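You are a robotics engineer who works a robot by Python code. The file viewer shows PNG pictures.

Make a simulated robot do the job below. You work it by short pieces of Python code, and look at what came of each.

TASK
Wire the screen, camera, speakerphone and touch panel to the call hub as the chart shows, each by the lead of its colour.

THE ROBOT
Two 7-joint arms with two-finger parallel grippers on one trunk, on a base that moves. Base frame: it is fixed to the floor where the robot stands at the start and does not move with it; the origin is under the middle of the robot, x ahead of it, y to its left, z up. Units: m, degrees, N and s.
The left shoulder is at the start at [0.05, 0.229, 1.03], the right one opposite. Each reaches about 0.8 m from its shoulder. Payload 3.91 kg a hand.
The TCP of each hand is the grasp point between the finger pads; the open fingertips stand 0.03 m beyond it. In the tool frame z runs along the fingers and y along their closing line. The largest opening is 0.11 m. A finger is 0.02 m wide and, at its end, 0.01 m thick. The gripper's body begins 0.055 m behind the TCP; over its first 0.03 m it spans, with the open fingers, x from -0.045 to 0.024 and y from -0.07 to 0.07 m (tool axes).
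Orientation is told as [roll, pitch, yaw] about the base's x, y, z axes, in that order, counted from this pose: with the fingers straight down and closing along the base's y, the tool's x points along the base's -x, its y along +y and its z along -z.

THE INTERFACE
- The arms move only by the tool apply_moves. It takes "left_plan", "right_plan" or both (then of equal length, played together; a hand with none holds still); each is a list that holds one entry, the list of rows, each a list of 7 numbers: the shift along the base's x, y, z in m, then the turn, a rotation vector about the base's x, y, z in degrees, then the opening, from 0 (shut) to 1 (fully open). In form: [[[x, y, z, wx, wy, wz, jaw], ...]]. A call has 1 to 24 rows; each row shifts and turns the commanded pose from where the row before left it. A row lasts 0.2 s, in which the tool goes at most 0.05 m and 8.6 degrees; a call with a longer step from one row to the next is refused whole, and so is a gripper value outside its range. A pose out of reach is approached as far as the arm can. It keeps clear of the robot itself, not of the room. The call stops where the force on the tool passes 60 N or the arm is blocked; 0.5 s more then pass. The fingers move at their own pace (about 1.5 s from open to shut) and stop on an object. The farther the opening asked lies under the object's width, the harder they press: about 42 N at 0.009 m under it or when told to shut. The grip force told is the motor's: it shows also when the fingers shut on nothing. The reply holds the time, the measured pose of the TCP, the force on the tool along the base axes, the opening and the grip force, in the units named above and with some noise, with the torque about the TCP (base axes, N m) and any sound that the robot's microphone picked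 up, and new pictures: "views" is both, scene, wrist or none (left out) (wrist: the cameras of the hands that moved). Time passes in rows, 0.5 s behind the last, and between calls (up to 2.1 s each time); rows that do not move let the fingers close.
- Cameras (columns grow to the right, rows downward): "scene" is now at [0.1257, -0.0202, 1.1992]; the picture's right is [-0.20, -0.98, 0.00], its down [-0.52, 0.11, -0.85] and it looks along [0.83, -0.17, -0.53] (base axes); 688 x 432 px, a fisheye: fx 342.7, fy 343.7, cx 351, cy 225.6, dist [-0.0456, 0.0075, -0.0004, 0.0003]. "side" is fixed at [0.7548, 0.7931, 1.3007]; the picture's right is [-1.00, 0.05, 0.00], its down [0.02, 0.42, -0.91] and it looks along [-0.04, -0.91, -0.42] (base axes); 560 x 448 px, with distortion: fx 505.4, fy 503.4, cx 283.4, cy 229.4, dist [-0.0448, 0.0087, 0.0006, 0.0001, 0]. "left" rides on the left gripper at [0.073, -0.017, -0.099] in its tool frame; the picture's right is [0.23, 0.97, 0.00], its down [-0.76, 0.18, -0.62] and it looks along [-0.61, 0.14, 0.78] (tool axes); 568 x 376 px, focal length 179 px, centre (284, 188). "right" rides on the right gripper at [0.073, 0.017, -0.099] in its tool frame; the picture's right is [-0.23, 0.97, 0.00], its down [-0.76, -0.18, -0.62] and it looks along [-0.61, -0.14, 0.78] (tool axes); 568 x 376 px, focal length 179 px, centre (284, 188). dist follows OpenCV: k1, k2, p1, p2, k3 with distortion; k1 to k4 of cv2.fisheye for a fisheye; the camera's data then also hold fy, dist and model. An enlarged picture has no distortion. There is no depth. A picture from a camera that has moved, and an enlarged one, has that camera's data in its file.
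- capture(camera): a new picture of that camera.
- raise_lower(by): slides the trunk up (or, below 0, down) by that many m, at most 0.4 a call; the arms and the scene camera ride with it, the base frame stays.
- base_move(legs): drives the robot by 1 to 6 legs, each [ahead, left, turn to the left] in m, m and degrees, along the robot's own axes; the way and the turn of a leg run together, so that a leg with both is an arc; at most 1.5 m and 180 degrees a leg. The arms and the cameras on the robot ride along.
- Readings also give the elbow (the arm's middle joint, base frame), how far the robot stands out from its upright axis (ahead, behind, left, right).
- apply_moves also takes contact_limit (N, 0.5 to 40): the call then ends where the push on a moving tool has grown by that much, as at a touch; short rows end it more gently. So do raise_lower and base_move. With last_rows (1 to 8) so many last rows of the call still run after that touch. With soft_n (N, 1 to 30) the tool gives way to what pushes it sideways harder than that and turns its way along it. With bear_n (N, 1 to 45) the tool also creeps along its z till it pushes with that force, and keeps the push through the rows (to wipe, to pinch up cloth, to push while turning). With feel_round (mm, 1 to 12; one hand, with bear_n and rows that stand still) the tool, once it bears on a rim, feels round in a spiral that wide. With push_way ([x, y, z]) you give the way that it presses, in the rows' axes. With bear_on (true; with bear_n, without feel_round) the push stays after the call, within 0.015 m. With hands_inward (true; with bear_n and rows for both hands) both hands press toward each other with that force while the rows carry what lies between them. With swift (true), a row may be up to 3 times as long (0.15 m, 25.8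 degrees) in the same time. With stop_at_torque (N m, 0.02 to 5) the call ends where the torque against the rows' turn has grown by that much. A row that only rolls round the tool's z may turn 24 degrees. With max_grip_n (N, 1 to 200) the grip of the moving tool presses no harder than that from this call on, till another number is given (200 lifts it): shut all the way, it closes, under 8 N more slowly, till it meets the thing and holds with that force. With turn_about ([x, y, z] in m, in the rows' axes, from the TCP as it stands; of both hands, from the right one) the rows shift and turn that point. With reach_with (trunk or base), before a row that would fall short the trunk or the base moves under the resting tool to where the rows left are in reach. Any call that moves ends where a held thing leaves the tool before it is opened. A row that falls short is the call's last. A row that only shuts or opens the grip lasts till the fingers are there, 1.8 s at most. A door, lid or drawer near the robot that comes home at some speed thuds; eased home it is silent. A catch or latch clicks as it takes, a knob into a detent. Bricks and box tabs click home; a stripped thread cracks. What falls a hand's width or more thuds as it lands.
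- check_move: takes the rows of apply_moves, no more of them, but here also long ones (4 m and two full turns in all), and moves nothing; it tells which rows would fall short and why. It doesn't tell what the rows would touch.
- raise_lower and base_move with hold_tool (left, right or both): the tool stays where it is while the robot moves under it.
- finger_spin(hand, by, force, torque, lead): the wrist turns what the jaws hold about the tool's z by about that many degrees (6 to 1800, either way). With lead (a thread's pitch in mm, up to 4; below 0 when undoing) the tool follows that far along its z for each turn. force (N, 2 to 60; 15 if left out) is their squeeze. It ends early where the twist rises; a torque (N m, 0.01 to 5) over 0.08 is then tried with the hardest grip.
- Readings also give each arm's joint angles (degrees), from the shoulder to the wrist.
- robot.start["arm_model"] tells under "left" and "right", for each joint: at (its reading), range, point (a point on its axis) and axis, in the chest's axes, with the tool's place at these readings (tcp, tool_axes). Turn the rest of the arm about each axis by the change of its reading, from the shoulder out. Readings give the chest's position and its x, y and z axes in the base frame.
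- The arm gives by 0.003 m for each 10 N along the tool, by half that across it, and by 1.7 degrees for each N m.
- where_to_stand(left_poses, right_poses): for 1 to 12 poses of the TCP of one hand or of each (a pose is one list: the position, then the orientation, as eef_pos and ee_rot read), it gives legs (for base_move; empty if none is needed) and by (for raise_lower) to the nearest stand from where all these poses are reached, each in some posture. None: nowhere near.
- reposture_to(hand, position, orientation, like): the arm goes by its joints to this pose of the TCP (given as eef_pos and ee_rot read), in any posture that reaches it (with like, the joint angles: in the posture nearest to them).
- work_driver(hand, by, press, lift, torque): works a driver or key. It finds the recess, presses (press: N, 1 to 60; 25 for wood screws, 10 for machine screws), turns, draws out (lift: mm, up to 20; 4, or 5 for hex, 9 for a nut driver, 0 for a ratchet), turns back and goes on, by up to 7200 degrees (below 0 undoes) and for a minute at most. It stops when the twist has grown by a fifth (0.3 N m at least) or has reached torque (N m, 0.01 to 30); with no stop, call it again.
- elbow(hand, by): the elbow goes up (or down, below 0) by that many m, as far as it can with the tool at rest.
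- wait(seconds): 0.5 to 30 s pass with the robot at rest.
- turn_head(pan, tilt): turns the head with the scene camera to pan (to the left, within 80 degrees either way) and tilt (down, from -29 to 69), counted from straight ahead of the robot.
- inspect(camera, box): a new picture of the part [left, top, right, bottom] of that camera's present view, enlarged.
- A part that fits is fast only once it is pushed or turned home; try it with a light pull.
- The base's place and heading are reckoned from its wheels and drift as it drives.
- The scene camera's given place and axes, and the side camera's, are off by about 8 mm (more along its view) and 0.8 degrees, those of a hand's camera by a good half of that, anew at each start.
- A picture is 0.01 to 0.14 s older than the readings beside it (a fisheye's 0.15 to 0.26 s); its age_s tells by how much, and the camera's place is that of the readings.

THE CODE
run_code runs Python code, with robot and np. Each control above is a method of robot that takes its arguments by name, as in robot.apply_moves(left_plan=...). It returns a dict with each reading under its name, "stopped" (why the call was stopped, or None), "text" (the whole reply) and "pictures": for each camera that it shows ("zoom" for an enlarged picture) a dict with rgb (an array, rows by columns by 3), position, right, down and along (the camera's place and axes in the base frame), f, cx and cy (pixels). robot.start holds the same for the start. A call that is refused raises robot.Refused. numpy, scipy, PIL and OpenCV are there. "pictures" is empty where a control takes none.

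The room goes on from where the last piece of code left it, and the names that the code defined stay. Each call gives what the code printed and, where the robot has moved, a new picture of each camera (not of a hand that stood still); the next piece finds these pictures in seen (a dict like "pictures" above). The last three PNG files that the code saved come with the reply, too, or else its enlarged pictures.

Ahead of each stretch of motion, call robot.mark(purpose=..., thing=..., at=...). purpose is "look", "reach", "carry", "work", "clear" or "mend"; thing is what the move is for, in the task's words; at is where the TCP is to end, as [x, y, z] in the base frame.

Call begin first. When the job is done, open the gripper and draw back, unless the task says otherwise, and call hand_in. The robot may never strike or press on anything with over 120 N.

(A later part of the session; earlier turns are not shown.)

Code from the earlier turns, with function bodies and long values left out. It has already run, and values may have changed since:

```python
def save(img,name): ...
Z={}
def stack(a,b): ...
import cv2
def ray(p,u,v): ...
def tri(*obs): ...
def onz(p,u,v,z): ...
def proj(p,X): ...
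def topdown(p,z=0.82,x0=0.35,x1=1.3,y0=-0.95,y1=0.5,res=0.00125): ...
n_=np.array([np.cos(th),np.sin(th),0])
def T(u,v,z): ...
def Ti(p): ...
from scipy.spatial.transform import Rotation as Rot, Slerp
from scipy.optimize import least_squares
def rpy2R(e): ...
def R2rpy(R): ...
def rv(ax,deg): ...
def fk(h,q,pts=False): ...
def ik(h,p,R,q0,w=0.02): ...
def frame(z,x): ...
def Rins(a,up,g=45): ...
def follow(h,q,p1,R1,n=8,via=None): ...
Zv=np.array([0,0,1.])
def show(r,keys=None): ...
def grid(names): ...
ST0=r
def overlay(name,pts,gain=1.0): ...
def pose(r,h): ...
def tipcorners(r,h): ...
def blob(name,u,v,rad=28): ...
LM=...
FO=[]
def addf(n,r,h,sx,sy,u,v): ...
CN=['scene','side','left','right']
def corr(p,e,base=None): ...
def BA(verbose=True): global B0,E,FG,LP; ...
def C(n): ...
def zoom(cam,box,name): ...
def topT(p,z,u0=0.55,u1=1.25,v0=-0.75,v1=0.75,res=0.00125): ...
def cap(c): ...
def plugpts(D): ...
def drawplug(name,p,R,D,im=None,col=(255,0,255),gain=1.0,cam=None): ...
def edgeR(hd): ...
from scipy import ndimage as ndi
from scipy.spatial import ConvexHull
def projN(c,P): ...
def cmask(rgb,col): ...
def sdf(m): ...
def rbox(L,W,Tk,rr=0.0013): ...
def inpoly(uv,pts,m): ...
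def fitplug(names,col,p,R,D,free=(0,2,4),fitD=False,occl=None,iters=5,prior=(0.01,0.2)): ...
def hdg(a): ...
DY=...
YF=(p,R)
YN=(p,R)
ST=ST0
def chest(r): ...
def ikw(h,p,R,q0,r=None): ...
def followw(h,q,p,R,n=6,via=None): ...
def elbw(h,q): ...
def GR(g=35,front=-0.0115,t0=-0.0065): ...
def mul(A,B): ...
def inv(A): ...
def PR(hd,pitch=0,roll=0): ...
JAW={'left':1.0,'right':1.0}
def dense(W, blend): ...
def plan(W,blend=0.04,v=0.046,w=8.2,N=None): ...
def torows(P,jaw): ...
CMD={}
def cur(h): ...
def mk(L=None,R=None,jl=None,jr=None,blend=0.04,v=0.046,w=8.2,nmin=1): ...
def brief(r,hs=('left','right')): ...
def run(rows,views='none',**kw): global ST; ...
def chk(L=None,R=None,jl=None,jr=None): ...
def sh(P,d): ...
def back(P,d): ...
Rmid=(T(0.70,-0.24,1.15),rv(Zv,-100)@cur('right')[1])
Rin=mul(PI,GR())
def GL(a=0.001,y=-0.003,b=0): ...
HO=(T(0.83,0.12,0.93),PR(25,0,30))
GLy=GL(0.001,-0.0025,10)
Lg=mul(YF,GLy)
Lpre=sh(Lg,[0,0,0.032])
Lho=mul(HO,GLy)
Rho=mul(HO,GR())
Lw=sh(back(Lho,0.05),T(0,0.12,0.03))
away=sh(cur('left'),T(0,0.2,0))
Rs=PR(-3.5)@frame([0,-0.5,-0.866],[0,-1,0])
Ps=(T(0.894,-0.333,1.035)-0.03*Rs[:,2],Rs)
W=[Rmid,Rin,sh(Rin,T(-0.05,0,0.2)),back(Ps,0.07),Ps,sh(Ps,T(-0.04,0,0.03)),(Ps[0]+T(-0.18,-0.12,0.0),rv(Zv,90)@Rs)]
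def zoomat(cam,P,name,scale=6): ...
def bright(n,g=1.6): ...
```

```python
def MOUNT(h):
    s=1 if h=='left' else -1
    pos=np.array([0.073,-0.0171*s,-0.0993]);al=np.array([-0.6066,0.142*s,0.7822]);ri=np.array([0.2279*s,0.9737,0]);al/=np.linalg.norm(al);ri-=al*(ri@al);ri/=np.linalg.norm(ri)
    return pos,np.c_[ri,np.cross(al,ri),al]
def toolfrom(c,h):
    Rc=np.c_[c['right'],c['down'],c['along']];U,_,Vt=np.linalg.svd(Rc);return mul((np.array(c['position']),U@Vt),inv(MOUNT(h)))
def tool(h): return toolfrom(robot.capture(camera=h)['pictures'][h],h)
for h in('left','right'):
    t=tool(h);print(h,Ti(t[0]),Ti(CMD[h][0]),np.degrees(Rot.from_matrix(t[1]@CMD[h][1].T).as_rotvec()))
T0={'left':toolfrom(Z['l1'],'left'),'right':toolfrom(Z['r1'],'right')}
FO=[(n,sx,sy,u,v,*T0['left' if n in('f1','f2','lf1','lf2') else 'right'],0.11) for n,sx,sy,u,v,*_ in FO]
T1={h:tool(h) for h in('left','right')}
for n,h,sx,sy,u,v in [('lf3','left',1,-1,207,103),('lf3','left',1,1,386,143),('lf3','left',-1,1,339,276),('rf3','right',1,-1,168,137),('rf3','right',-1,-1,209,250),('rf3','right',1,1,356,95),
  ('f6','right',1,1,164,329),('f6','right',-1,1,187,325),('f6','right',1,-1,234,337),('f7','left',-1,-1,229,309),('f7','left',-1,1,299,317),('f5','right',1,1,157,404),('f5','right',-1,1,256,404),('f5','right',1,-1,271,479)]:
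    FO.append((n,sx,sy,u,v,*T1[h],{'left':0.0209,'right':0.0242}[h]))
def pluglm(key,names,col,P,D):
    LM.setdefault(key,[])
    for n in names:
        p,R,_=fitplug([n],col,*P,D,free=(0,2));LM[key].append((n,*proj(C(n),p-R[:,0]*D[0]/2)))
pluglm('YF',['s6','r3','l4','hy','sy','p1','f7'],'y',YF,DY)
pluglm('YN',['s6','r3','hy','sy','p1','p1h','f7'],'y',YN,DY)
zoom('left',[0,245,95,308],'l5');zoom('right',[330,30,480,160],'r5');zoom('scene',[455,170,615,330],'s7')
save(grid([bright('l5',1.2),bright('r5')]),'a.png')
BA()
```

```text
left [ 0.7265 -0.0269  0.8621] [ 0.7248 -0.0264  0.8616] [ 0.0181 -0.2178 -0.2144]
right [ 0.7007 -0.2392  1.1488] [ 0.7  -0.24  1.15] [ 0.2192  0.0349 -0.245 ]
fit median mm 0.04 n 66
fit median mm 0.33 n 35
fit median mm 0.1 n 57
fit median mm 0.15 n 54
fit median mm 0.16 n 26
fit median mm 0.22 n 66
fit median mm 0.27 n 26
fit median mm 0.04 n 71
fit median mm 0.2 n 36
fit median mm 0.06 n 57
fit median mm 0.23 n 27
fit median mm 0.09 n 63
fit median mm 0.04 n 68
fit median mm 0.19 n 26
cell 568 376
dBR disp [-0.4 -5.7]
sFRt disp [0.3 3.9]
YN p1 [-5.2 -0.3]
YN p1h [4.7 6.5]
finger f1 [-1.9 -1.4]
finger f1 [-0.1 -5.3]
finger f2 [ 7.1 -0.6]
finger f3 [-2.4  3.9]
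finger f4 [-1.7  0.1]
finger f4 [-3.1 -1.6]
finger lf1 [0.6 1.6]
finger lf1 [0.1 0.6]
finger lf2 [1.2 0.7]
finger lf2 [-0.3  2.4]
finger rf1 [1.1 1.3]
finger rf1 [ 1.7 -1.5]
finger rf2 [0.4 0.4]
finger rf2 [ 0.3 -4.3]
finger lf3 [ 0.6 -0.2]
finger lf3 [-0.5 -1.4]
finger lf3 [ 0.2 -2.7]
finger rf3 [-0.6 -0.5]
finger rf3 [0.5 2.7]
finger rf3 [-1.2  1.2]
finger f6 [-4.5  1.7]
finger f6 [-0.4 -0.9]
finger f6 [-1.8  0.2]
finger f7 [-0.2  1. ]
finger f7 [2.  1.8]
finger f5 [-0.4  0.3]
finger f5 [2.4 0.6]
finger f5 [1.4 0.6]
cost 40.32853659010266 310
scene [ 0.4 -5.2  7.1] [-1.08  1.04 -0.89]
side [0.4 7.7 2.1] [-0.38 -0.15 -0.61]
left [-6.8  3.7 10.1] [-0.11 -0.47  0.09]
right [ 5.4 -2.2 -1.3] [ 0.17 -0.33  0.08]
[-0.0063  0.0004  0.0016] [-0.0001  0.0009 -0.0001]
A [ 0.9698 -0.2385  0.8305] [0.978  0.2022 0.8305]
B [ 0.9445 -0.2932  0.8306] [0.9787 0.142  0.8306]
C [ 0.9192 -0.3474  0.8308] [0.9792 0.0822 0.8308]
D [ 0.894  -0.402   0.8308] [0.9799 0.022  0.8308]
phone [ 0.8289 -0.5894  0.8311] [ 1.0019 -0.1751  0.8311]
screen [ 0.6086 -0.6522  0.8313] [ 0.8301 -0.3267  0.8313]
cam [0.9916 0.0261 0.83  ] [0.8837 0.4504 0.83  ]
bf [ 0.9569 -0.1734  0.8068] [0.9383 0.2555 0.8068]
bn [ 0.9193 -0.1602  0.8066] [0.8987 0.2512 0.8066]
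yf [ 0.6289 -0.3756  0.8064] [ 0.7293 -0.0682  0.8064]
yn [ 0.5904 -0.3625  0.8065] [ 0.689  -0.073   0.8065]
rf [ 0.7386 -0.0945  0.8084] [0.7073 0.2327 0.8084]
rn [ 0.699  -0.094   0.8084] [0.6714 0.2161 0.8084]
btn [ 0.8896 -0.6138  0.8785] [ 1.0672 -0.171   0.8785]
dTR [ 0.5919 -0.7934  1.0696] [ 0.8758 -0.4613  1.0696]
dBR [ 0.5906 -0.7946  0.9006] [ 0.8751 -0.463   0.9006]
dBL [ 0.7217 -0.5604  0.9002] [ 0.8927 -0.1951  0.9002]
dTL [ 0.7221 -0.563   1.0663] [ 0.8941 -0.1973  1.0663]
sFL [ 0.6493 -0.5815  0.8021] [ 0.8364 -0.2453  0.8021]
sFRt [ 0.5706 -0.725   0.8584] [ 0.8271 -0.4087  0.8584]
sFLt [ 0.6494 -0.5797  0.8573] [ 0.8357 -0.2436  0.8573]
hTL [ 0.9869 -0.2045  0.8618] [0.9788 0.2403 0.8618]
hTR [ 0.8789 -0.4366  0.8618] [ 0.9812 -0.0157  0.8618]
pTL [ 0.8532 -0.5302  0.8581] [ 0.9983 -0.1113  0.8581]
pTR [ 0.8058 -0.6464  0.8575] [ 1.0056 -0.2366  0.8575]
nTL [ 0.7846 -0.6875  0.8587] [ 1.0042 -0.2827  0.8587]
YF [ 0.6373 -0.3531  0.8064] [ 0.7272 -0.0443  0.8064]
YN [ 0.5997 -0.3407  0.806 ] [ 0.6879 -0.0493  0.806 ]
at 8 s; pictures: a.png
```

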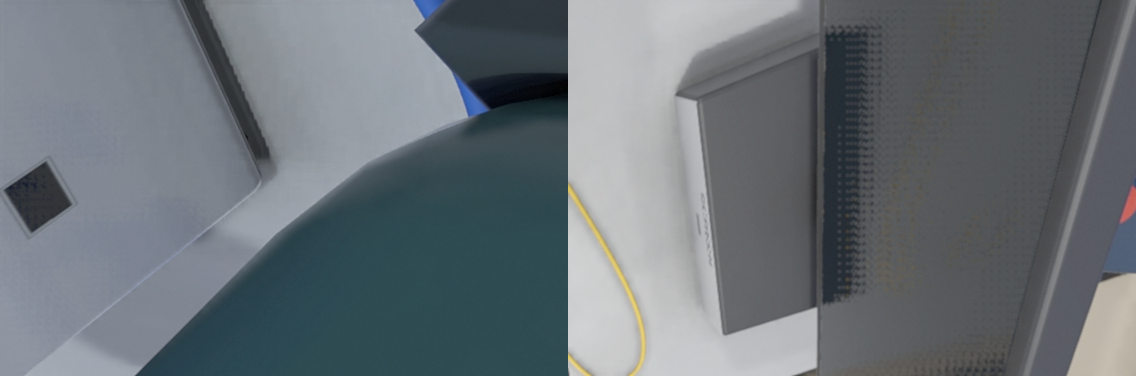

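```python
LM['phone'].append(('l5',38.5,197));LM['sFRt'].append(('r5',156,335));LM['sFLt'].append(('r5',130,98))
BA(False);print({k:Ti(LP[k]) for k in('C','phone','YF','YN')})
def sync():
    for h in('left','right'): CMD[h]=tool(h)
sync()
DY=(0.0272,0.014,0.011,0.0137,0.0117,0.008)
p0=LP['YF']+YF[1][:,0]*DY[0]/2;p0[2]=0.8065
YF=fitplug(['p1'],'y',p0,YF[1],DY,free=(0,2,4))[:2];print(Ti(YF[0]),hdg(YF[1][:,0]),Ti(p0))
GLy=GL(0.001,-0.002,10);Lg=mul(YF,GLy)
print('move',Ti(Lg[0]-cur('left')[0]))
robot.mark(purpose='reach',thing='yellow lead',at=list(Lg[0]))
r=run(mk([sh(Lg,[0,0,0.016]),Lg],blend=0.008,v=0.015))
def grip(h,j,n=1,**kw): return run({h:[[0,0,0,0,0,0,j]]*n},**kw)
if not r['stopped'] and abs(r['left_force'][2])<4: r=grip('left',0.0)
def viewplug(cams,P,D,tag,scale=5,hands=()):
    out=[]
    for c in cams:
        n=tag+c;zoomat(c,P[0]-P[1][:,0]*0.006,n,scale);out.append(n)
    return out
def showplug(names,P,D,fn='a.png',g=1.2):
    for n in names:
        im=np.ascontiguousarray(Z[bright(n,g)]['rgb']);Z['o'+n]=dict(rgb=drawplug(n,*P,D,im=im))
    save(grid(['o'+n for n in names]),fn)
ns=viewplug(['left','side'],YF,DY,'g1');showplug(ns,YF,DY)
```

```text
{'C': array([0.9774, 0.0831, 0.834 ]), 'phone': array([ 0.7905, -0.0261,  0.9445]), 'YF': array([ 0.7271, -0.0434,  0.8082]), 'YN': array([ 0.6882, -0.0486,  0.8075])}
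fit median mm 0.27 n 65
[ 0.7249 -0.0299  0.8065] 96.84581112987458 [ 0.7255 -0.0299  0.8065]
move [-0.0024  0.0031 -0.028 ]
left [ 0.7241 -0.0234  0.8348] F [ 0.1 -0.4  0.1] w 0.0208 g 0.0 q [  90.  -20. -111.   67.  -82.   60.    1.] elb [0.67 0.29 1.12]  err [-0.   0.3  0.8] mm [ 0.2 -0.2 -0. ] deg
t 9.1 stopped: None ["left joints allow a turn about the tool's z of: [170.0, -170.0]"]
left [ 0.724  -0.0235  0.8348] F [-0.5 -0.5 -0.3] w 0.011 g 42.0 q [  90.  -20. -111.   67.  -82.   60.    1.] elb [0.67 0.29 1.12]  err [-0.1  0.3  0.8] mm [ 0.2 -0.2 -0. ] deg
t 9.6 stopped: None ["left joints allow a turn about the tool's z of: [170.0, -170.0]"]
cell 568 445
at 10 s; pictures: scene, left, side, a.png
```

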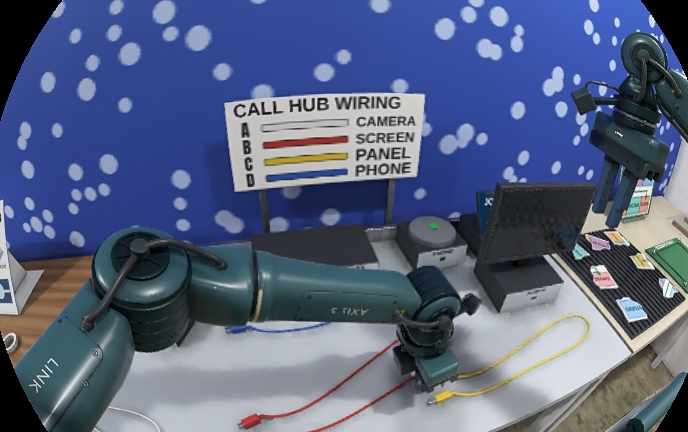

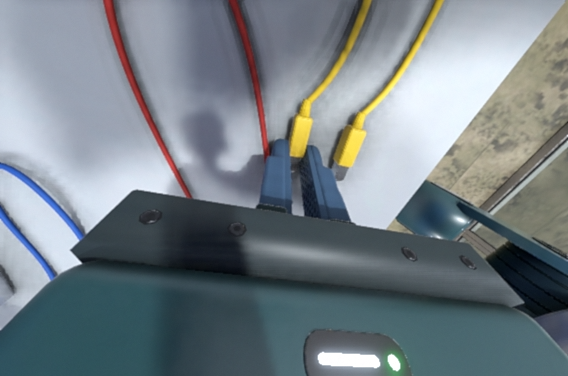

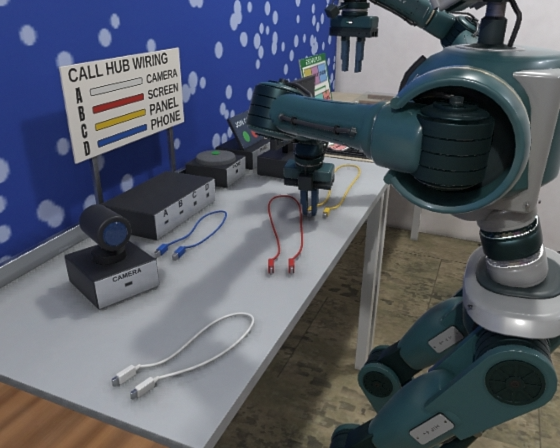

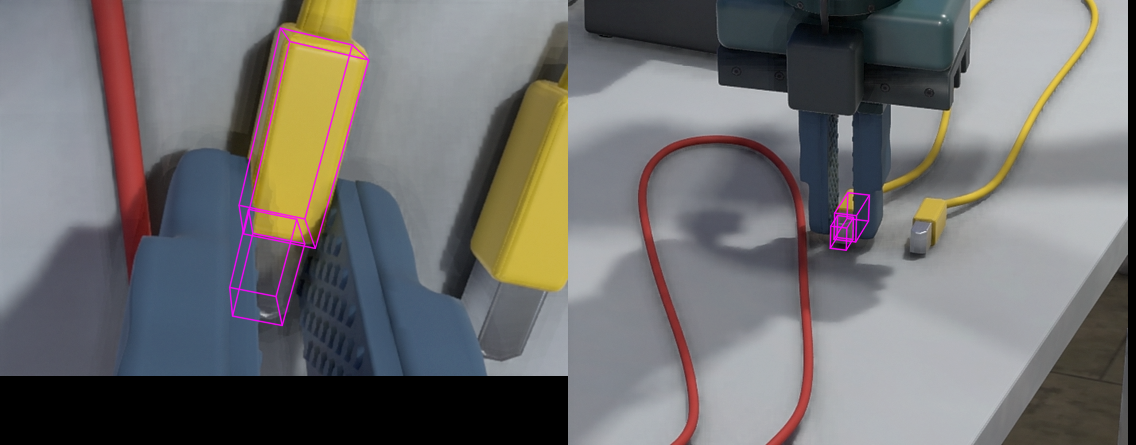

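```python
LM['D'].append(LM['phone'].pop());BA(False);print({k:Ti(LP[k]) for k in('C','D','phone','YF','YN')});print({c:((E[c][:3]*1000).round(1),np.degrees(E[c][3:]).round(2)) for c in CN})
def fingers(h,w,tl=None):
    p,R=tl or tool(h);out=[]
    for s in(-1,1):
        out.append(np.array([p+R@np.array([x,s*(w/2+t),z]) for x in(-.0102,.0102) for t in(-0.0003,.0105) for z in(0.0305,0.003)]))
        out.append(np.array([p+R@np.array([x,s*(w/2+t),z]) for x in(-.0115,.0115) for t in(-0.0003,.016) for z in(0.003,-0.055)]))
    return out
def visocc(names,P,D,h,w,tl=None):
    return fingers(h,w,tl)
tl=tool('left');P=mul(tl,inv(GLy))
P=fitplug(['g1left'],'y',*P,DY,free=(0,1,5),occl=fingers('left',0.011)[1:2]+fingers('left',0.011)[3:],prior=(0.001,0.05))[:2]
print(Ti(P[0]),hdg(P[1][:,0]),P[1][:,0]);G=mul(inv(P),tl);print(G,GLy)
showplug(['g1left','g1side'],P,DY)
```

```text
{'C': array([0.9765, 0.083 , 0.8349]), 'D': array([0.8555, 0.0542, 0.9045]), 'phone': array([ 0.9994, -0.1725,  0.8349]), 'YF': array([ 0.7271, -0.0434,  0.809 ]), 'YN': array([ 0.6882, -0.0486,  0.8083])}
{'scene': (array([ 0.9, -4.1,  7. ]), array([-0.89,  0.95, -0.86])), 'side': (array([3.8, 4.9, 9.3]), array([-0.38, -0.3 , -0.4 ])), 'left': (array([-6.9,  3.6,  9.4]), array([-0.16, -0.49,  0.14])), 'right': (array([ 4.8, -2.3, -1.6]), array([ 0.14, -0.13,  0.09]))}
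fit median mm 0.21 n 100
[ 0.7245 -0.0304  0.8087] 96.7700972119224 [0.3194 0.942  0.1031]
(array([0.0087, 0.0262, 0.    ]), array([[-0.9622,  0.    , -0.2722],
       [ 0.2722, -0.    , -0.9622],
       [ 0.    , -1.    , -0.    ]])) (array([0.0062, 0.0275, 0.    ]), array([[-0.9848, -0.    , -0.1736],
       [ 0.1736,  0.    , -0.9848],
       [ 0.    , -1.    ,  0.    ]]))
cell 568 445
at 10 s; pictures: a.png
```

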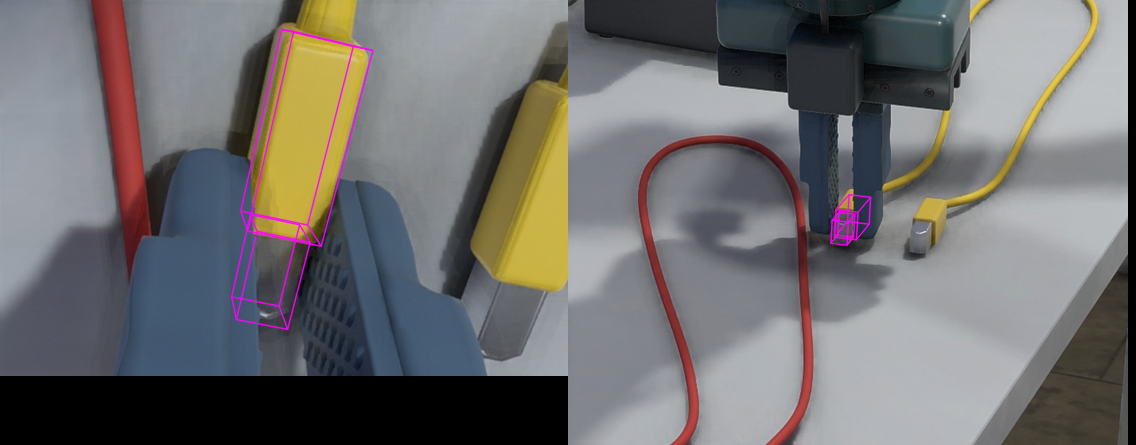

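```python
ob=LM['D'].pop();BA(False)
print({k:proj(C('l5'),LP[k]).round() for k in 'ABCD'},ob)
LM['A'].append(ob);BA(False);print({k:Ti(LP[k]) for k in('A','C','D','phone','YF','YN')});print({c:((E[c][:3]*1000).round(1),np.degrees(E[c][3:]).round(2)) for c in CN})
P=mul(tl,inv(GLy))
P=fitplug(['g1left'],'y',*P,DY,free=(0,1,2,5),occl=fingers('left',0.011)[1:2]+fingers('left',0.011)[3:],prior=(0.0005,0.02))[:2]
print(Ti(P[0]),hdg(P[1][:,0]),P[1][:,0]);G=mul(inv(P),tl);print(G,GLy)
showplug(['g1left','g1side'],P,DY)
```

```text
{'A': array([ 31., 189.]), 'B': array([-112.,  -42.]), 'C': array([-307., -357.]), 'D': array([-595., -822.])} ('l5', 38.5, 197)
{'A': array([0.9765, 0.2026, 0.8315]), 'C': array([0.9783, 0.0824, 0.8315]), 'D': array([0.9791, 0.0224, 0.8316]), 'phone': array([ 1.0008, -0.1742,  0.832 ]), 'YF': array([ 0.7271, -0.0442,  0.8068]), 'YN': array([ 0.6879, -0.0492,  0.8063])}
{'scene': (array([ 0.6, -5.1,  7. ]), array([-1.07,  1.  , -0.9 ])), 'side': (array([-0.1,  8.3,  4.4]), array([-0.33, -0.12, -0.59])), 'left': (array([-6.9,  3.8,  9.9]), array([-0.09, -0.47,  0.15])), 'right': (array([ 5.2, -2.2, -1.2]), array([ 0.2 , -0.28,  0.09]))}
fit median mm 0.04 n 95
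[ 0.723  -0.0302  0.8008] 96.76721156580936 [0.32   0.9437 0.0839]
(array([0.0085, 0.0342, 0.0015]), array([[-0.9673,  0.    , -0.2536],
       [ 0.2536, -0.    , -0.9673],
       [ 0.    , -1.    , -0.    ]])) (array([0.0062, 0.0275, 0.    ]), array([[-0.9848, -0.    , -0.1736],
       [ 0.1736,  0.    , -0.9848],
       [ 0.    , -1.    ,  0.    ]]))
cell 568 445
at 10 s; pictures: a.png
```

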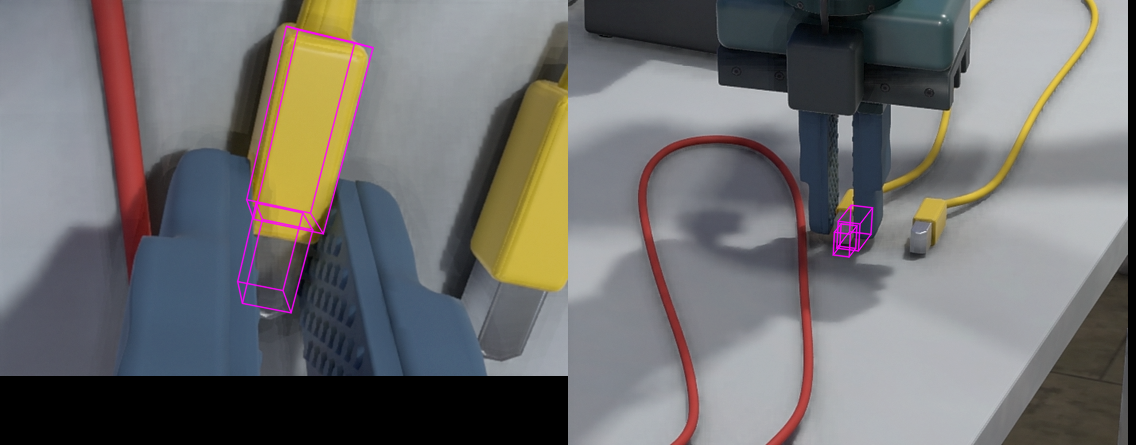

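```python
def fitplug(names,col,p,R,D,free=(0,2,4),fitD=False,occl=None,iters=5,prior=(0.01,0.2),verbose=True):
    cams=[C(n) for n in names];S=[sdf(cmask(c['rgb'],col)) for c in cams];D0=list(D);free=list(free);p0,Rr0=p,R
    sig=np.array(prior if len(prior)==6 else [prior[0]]*3+[prior[1]]*3)
    # pixels that touch the fingers are left out
    x=np.zeros(len(free)+3*fitD)
    def upd(x):
        d=np.zeros(6);d[free]=x[:len(free)];DD=list(D0)
        if fitD: DD[:3]=np.array(D0[:3])+x[len(free):]
        return p0+Rr0@d[:3],Rr0@Rot.from_rotvec(d[3:]).as_matrix(),DD,d
    for it in range(iters):
        p,R,D,_=upd(x);sam=[]
        for n,c in zip(names,cams):
            V=rbox(*D[:3]);Pw=p+V@R.T;uv=projN(c,Pw);h=ConvexHull(uv).vertices;I=[]
            for i,j in zip(h,np.roll(h,-1)):
                k=int(np.linalg.norm(uv[i]-uv[j])/4);I+=[(i,j,(t+.5)/k) for t in range(k)]
            I=np.array(I);a=I[:,0].astype(int);b=I[:,1].astype(int);t=I[:,2:3];q=uv[a]*(1-t)+uv[b]*t;Q=Pw[a]*(1-t)+Pw[b]*t
            rel=np.array([[x_,y,z] for x_ in(-D[0]-.012,-D[0]) for y in(-.004,.004) for z in(-.004,.004)])
            ok=~inpoly(q,projN(c,p+rel@R.T),3)&~inpoly(q,projN(c,p+plugpts(D)[1]@R.T),2)
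            H,W=c['rgb'].shape[:2];ok&=(q[:,0]>2)&(q[:,1]>2)&(q[:,0]<W-3)&(q[:,1]<H-3)
            for O in (occl or []):
                eq=ConvexHull(O).equations;d=c['position']-Q;d/=np.linalg.norm(d,axis=1)[:,None]
                for s_ in np.arange(0.0,0.1,0.001): ok&=((Q+d*s_)@eq[:,:3].T+eq[:,3]).max(1)>0.0006
            sam.append((a[ok],b[ok],t[ok]))
        k=[4,2,1,1,1,1,1,1][it]
        def data(x):
            pp,RR,DD,d=upd(x);V=pp+rbox(*DD[:3])@RR.T;res=[]
            for c,s,(a,b,t) in zip(cams,S,sam):
                uv=projN(c,V);q=uv[a]*(1-t)+uv[b]*t
                res.append(ndi.map_coordinates(s,[q[:,1],q[:,0]],order=1,mode='nearest')*np.linalg.norm(pp-c['position'])/c['f']*1000/0.3)
            return np.concatenate(res)
        def f(x):
            e=data(x);return np.r_[0.35*np.sign(e)*k*np.sqrt(np.log1p((e/k)**2)),upd(x)[3]/sig]
        x=least_squares(f,x,x_scale=[1e-3 if i<3 else 3e-2 for i in free]+[1e-3]*3*fitD).x
    p,R,D,d=upd(x)
    if verbose: print('fit median mm',(np.median(np.abs(data(x)))*0.3).round(2),'n',[len(s[0]) for s in sam],'d',(d[:3]*1000).round(2),np.degrees(d[3:]).round(2))
    return p,R,tuple(D)
HO=(T(0.83,0.12,0.93),PR(25,0,30));Lho=mul(HO,GLy);Rho=mul(HO,GR())
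robot.mark(purpose='carry',thing='yellow lead',at=list(Lho[0]))
r=run(mk([sh(cur('left'),[0,0,0.05]),Lho],[back(Rho,0.14),back(Rho,0.035)],blend=0.05))
tl=tool('left');P=mul(tl,inv(GLy))
ns=viewplug(['left','right','scene','side'],P,DY,'h1');showplug(ns[:2],P,DY);showplug(ns[2:],P,DY,'b.png')
```

```text
left [0.8258 0.1452 0.9446] F [ 0.6 -1.2 -0.7] w 0.0107 g 42.3 q [ 114.   18. -140.  100. -116.  -18.  -45.] elb [0.66 0.5  1.23]  err [0.3 0.9 0.8] mm [ 0.3  0.2 -0.1] deg
right [0.7885 0.075  0.9709] F [0.6 0.1 0.5] w 0.0242 g 0.0 q [ 116.   53. -125.  121.  -88.   26.   51.] elb [ 0.58 -0.28  1.21]  err [0.3 0.2 0.4] mm [-0.4  0.  -0. ] deg
t 13.0 stopped: None ["left joints allow a turn about the tool's z of: [160.0, -220.0]", "right joints allow a turn about the tool's z of: [130.0, -220.0]"]
cell 568 376
cell 688 688
at 13 s; pictures: scene, right, left, side, a.png, b.png
```

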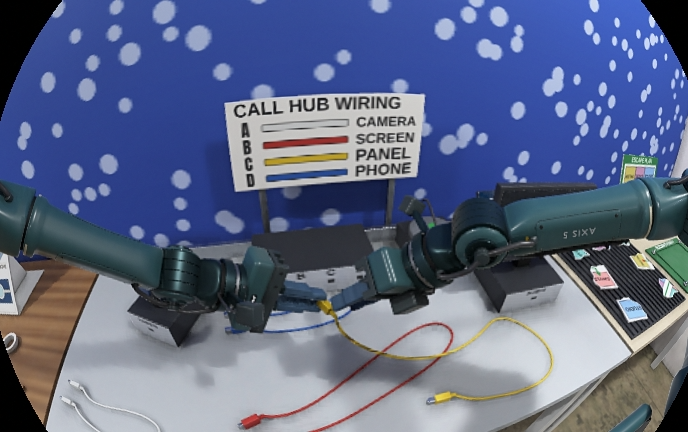

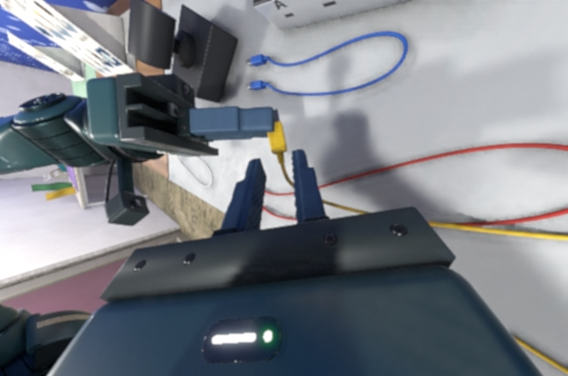

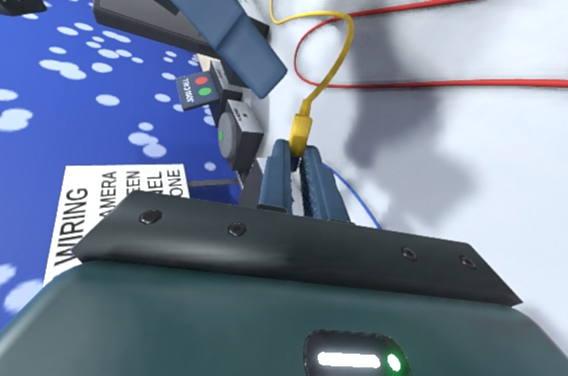

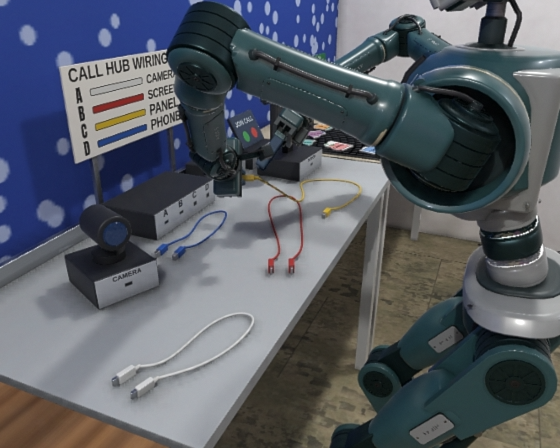

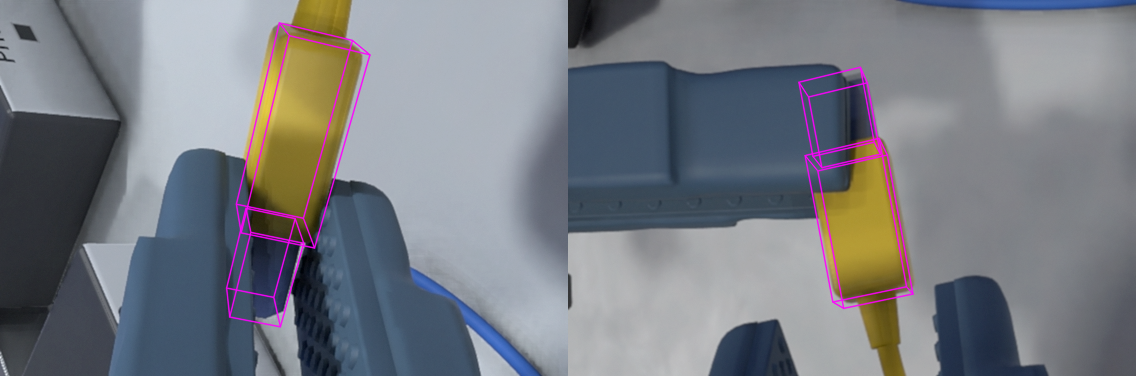

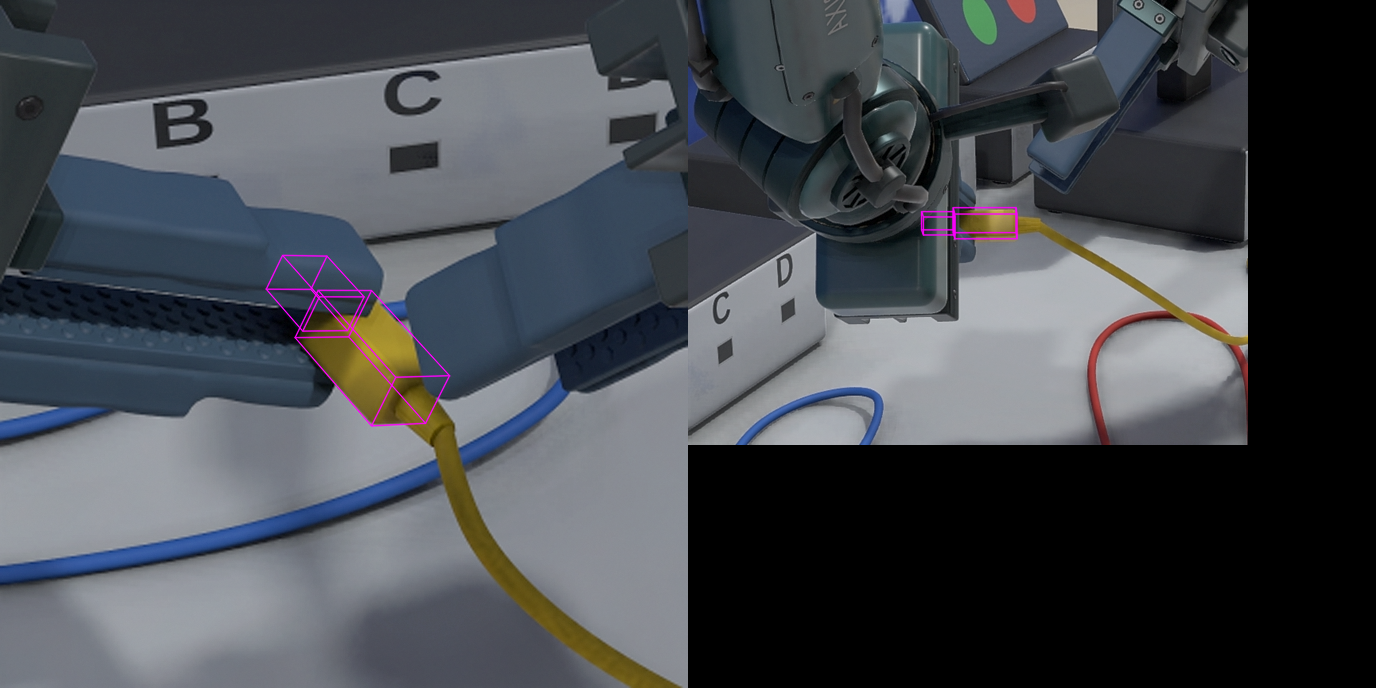

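```python
oc=fingers('left',0.0107)+fingers('right',0.0242)
P1=fitplug(['h1left','h1right','h1scene'],'y',*P,DY,free=range(6),occl=oc,prior=(0.002,0.03))[:2]
P2=fitplug(['h1left','h1right'],'y',*P,DY,free=range(6),occl=oc,prior=(0.002,0.03))[:2]
showplug(['h1left','h1right'],P2,DY)
print(mul(inv(P2),tool('left')))
Rho=mul(P2,GR())
chk([cur('left'),cur('left'),back(cur('left'),0.05),sh(back(cur('left'),0.05),T(0,0.1,0.03)),mul(YN,GLy)],[Rho,Rho,Rho,mul((LP['C']-0.02*n_,PR(0.8)),GR()),Rmid],0.2,0.2)
```

```text
fit median mm 0.16 n [62, 60, 25] d [ 0.84 -0.09  0.16] [1.84 0.23 0.65]
fit median mm 0.1 n [60, 60] d [ 1.38 -0.09  0.3 ] [1.17 0.35 0.69]
cell 568 376
(array([ 0.0052,  0.0276, -0.0008]), array([[-0.9826,  0.0059, -0.1856],
       [ 0.1855, -0.0204, -0.9824],
       [-0.0096, -0.9998,  0.019 ]]))
every row is in reach
at 13 s; pictures: scene, side, a.png
```

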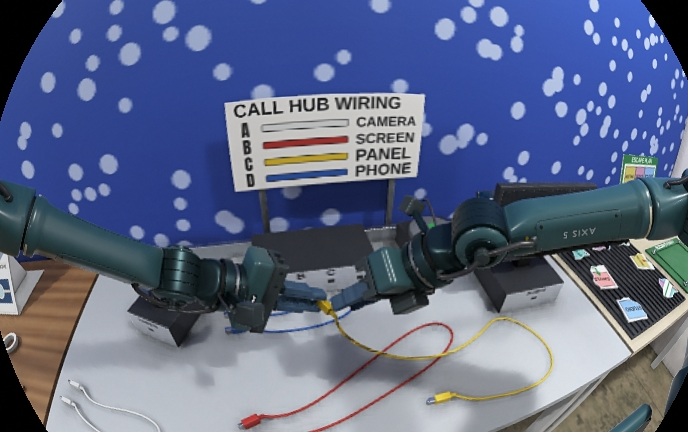

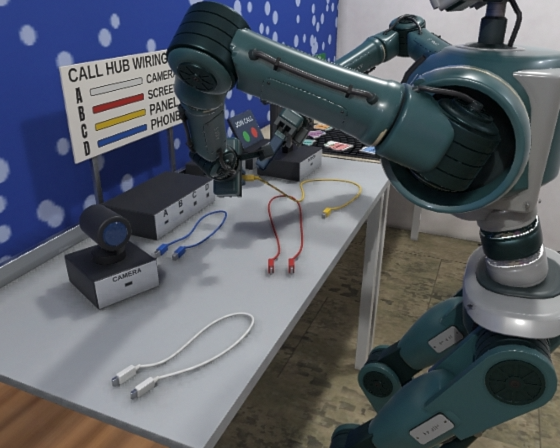

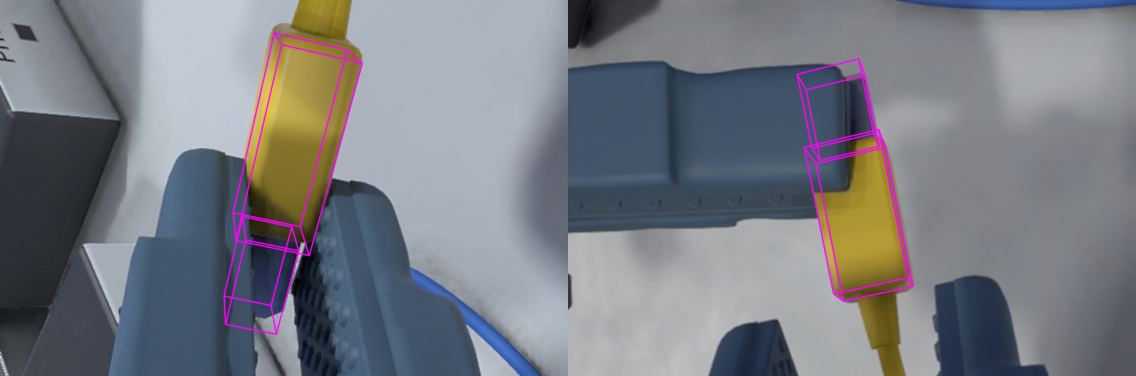

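```python
import inspect as _i
def fitplug(names,col,p,R,D,free=(0,2,4),fitD=False,occl=None,iters=5,prior=(0.01,0.2),verbose=True):
    cams=[C(n) for n in names];S=[sdf(cmask(c['rgb'],col)) for c in cams];D0=list(D);free=list(free);p0,Rr0=p,R
    sig=np.array(prior if len(prior)==6 else [prior[0]]*3+[prior[1]]*3)
    x=np.zeros(len(free)+3*fitD)
    def upd(x):
        d=np.zeros(6);d[free]=x[:len(free)];DD=list(D0)
        if fitD: DD[:3]=np.array(D0[:3])+x[len(free):]
        return p0+Rr0@d[:3],Rr0@Rot.from_rotvec(d[3:]).as_matrix(),DD,d
    for it in range(iters):
        p,R,D,_=upd(x);sam=[]
        for n,c in zip(names,cams):
            V=rbox(*D[:3]);Pw=p+V@R.T;uv=projN(c,Pw);h=ConvexHull(uv).vertices;I=[]
            for i,j in zip(h,np.roll(h,-1)):
                ln=np.linalg.norm(uv[i]-uv[j]);k=int(ln/3+0.6)
                if k>14: k=14+(k-14)//3
                I+=[(i,j,(t+.5)/k) for t in range(k)]
            I=np.array(I);a=I[:,0].astype(int);b=I[:,1].astype(int);t=I[:,2:3];q=uv[a]*(1-t)+uv[b]*t;Q=Pw[a]*(1-t)+Pw[b]*t
            rel=np.array([[x_,rr*np.cos(an),rr*np.sin(an)] for x_,rr in((-D[0]-.011,.003),(-D[0],.0037)) for an in np.arange(12)*np.pi/6])
            ok=~inpoly(q,projN(c,p+rel@R.T),2)
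            if (c['position']-p)@R[:,0]>-0.01: ok&=~inpoly(q,projN(c,p+plugpts(D)[1]@R.T),1)
            H,W=c['rgb'].shape[:2];ok&=(q[:,0]>2)&(q[:,1]>2)&(q[:,0]<W-3)&(q[:,1]<H-3)
            for O in (occl or []):
                eq=ConvexHull(O).equations;d=c['position']-Q;d/=np.linalg.norm(d,axis=1)[:,None]
                for s_ in np.arange(0.0,0.1,0.001): ok&=((Q+d*s_)@eq[:,:3].T+eq[:,3]).max(1)>0.0006
            sam.append((a[ok],b[ok],t[ok]))
        k=[4,2,1,1,1,1,1,1][it]
        def data(x):
            pp,RR,DD,d=upd(x);V=pp+rbox(*DD[:3])@RR.T;res=[]
            for c,s,(a,b,t) in zip(cams,S,sam):
                uv=projN(c,V);q=uv[a]*(1-t)+uv[b]*t
                res.append(ndi.map_coordinates(s,[q[:,1],q[:,0]],order=1,mode='nearest')*np.linalg.norm(pp-c['position'])/c['f']*1000/0.3)
            return np.concatenate(res)
        def f(x):
            e=data(x);return np.r_[0.35*np.sign(e)*k*np.sqrt(np.log1p((e/k)**2)),upd(x)[3]/sig]
        x=least_squares(f,x,x_scale=[1e-3 if i<3 else 3e-2 for i in free]+[1e-3]*3*fitD).x
    p,R,D,d=upd(x)
    if verbose: print('fit median mm',(np.median(np.abs(data(x)))*0.3).round(2),'n',[len(s[0]) for s in sam],'d',(d[:3]*1000).round(2),np.degrees(d[3:]).round(2),np.round(np.array(D[:3])*1000,1) if fitD else '')
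    return p,R,tuple(D)
P2=fitplug(['h1left','h1right'],'y',*P,DY,free=range(6),occl=oc,prior=(0.001,0.015),fitD=True)
P2=fitplug(['h1left','h1right'],'y',*P,DY,free=range(6),occl=oc,prior=(0.001,0.015))[:2]
Rho=mul(P2,GR());sync()
robot.mark(purpose='reach',thing='yellow lead',at=list(Rho[0]))
r=run(mk(None,[back(Rho,0.018),Rho],blend=0.008,v=0.015))
if not r['stopped'] and np.linalg.norm(r['right_force'])<4: r=grip('right',0.0)
brief(r,['left'])
ns=viewplug(['left','right','scene','side'],P2,DY,'h2');showplug(ns[:2],P2,DY);showplug(ns[2:],P2,DY,'b.png')
```

```text
fit median mm 0.12 n [65, 65] d [-0.85 -0.3   0.22] [0.06 0.07 0.06] [24.5 13.7 10.6]
fit median mm 0.21 n [65, 67] d [ 0.72 -0.19  0.38] [0.43 0.17 0.19] 
right [0.8033 0.0962 0.9463] F [ 0.2 -0.   0.5] w 0.0242 g 0.0 q [ 111.   47. -125.  117.  -93.   22.   55.] elb [ 0.6  -0.26  1.2 ]  err [ 1.8 -0.6  0. ] mm [-0.  -0.   0.1] deg
t 14.5 stopped: None ["right joints allow a turn about the tool's z of: [120.0, -230.0]"]
right [0.8033 0.0963 0.9464] F [-1.2  0.4  0.3] w 0.0135 g 42.2 q [ 111.   47. -125.  117.  -93.   22.   55.] elb [ 0.6  -0.26  1.2 ]  err [ 1.7 -0.5  0.1] mm [-0.  -0.   0.1] deg
t 15.3 stopped: None ["right joints allow a turn about the tool's z of: [120.0, -230.0]"]
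left [0.8262 0.1448 0.9448] F [-0.3  0.1 -0.2] w 0.0107 g 42.0 q [ 114.   18. -140.   99. -116.  -18.  -45.] elb [0.67 0.49 1.24]  err [ 0.2 -0.2  0.4] mm [0.  0.1 0.2] deg
t 15.3 stopped: None ["right joints allow a turn about the tool's z of: [120.0, -230.0]"]
cell 568 376
cell 688 688
at 15 s; pictures: scene, right, side, a.png, b.png
```

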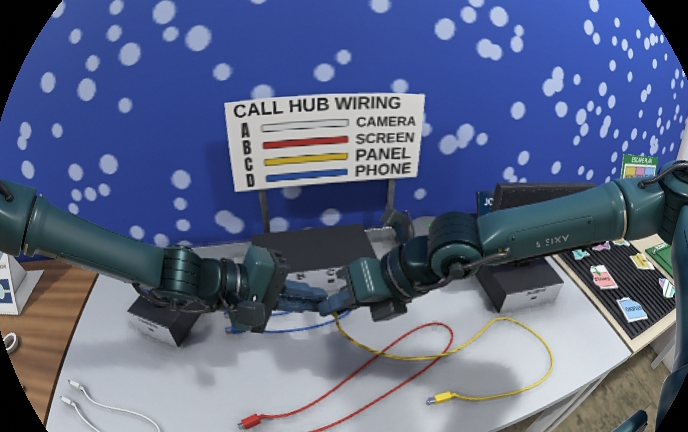

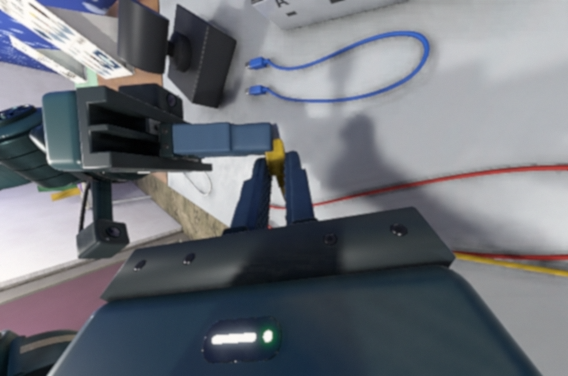

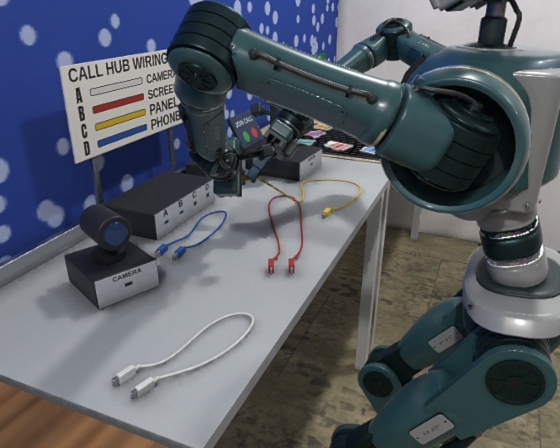

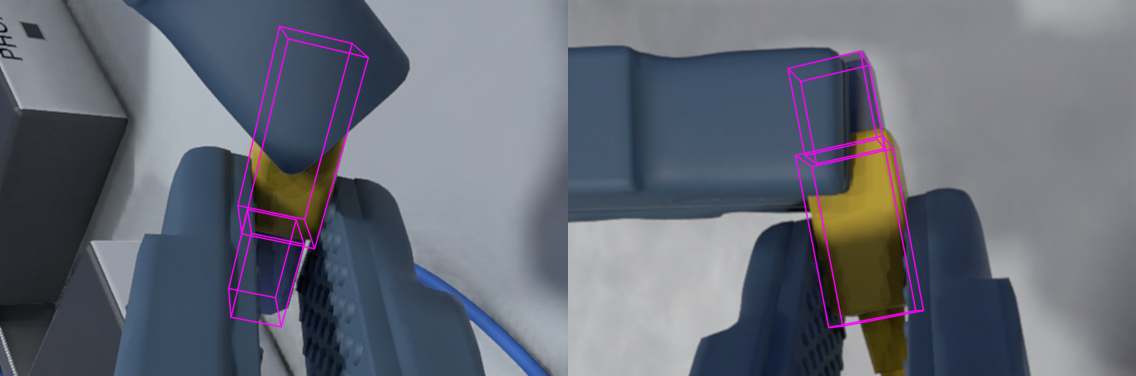

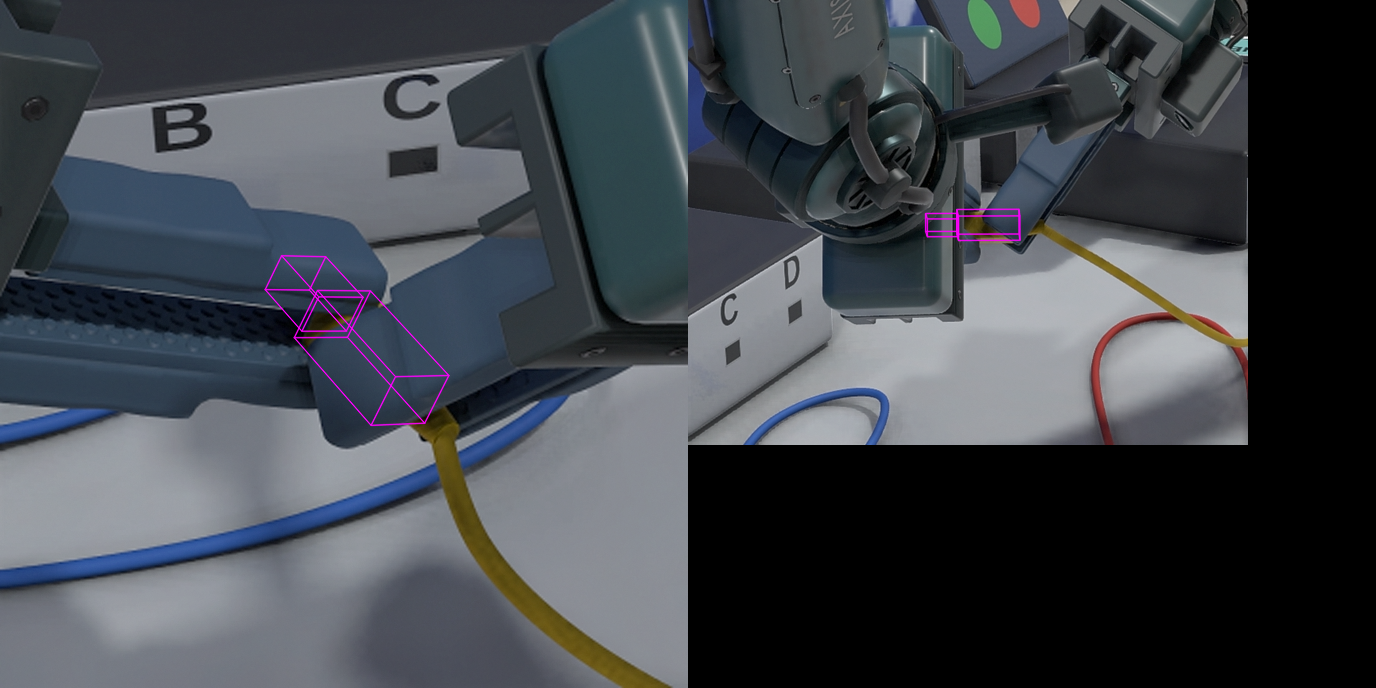

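```python
def pad(rows,h,pre=0):
    j=JAW[h];rows[h]=[[0,0,0,0,0,0,j]]*pre+rows[h];return rows
def join(**k):
    N=max(len(v) for v in k.values());return {h:v+[[0,0,0,0,0,0,v[-1][6]]]*(N-len(v)) for h,v in k.items()}
def still(h,n): return [[0,0,0,0,0,0,JAW[h]]]*n
HUBH=hdg(np.cross(LP['A']-LP['D'],Zv));print('hub heading',HUBH)
Gin=GR()
PI=(LP['C']-(DY[3]+0.010)*PR(HUBH)[:,0],PR(HUBH));Rin=mul(PI,Gin)
Lwait=(T(0.70,0.24,0.99),mul(YN,GLy)[1])
robot.mark(purpose='carry',thing='yellow lead',at=list(Rin[0]))
r=grip('left',0.19)
a=mk([back(cur('left'),0.06),Lwait],blend=0.04)['left']
b=mk(None,[sh(Rin,T(-0.04,0,0.02)),Rin],blend=0.04,nmin=len(a)-3)['right']
r=run(join(left=a,right=still('right',3)+b))
tr=tool('right');P=mul(tr,inv(Gin))
ns=viewplug(['right','side','scene','left'],sh(P,0.016*P[1][:,0]),DY,'i1');showplug(['i1right','i1side'],P,DY);showplug(['i1scene','i1left'],P,DY,'b.png')
```

```text
hub heading 0.8113688588517654
left [0.8262 0.1448 0.9448] F [-0.5 -0.6 -0.7] w 0.0205 g 0.0 q [ 114.   18. -140.   99. -116.  -18.  -45.] elb [0.67 0.49 1.24]  err [ 0.2 -0.2  0.4] mm [0.  0.1 0.2] deg
t 15.9 stopped: None ["left joints allow a turn about the tool's z of: [160.0, -220.0]"]
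left [0.7765 0.211  0.9807] F [ 0.2 -0.4 -0.2] w 0.0205 g 0.0 q [ 134.   22. -147.  119. -139.   -2.    9.] elb [0.61 0.52 1.32]  err [ 76.5 -29.   -9.3] mm [-20.5 -37.7 -43.8] deg
right [0.8246 0.0924 0.9237] F [-0.6 -0.1 -0.5] w 0.0135 g 41.8 q [ 106.   43. -122.  115. -114.   33.   77.] elb [ 0.62 -0.25  1.19]  err [-93.2  10.8  74.2] mm [21.1  4.8 16.5] deg
t 18.2 stopped: None ['left hand out of reach, approached as far as the arm can: row 6 (row 6: joint 3 at its end (1 is at the shoulder); short by 0.01 m and 7.0 degrees)', "left joints allow a turn about the tool's z of: [200.0, -180.0]", "right joints allow a turn about the tool's z of: [110.0, -280.0]"]
cell 568 445
cell 688 688
at 18 s; pictures: scene, right, left, side, a.png, b.png
```

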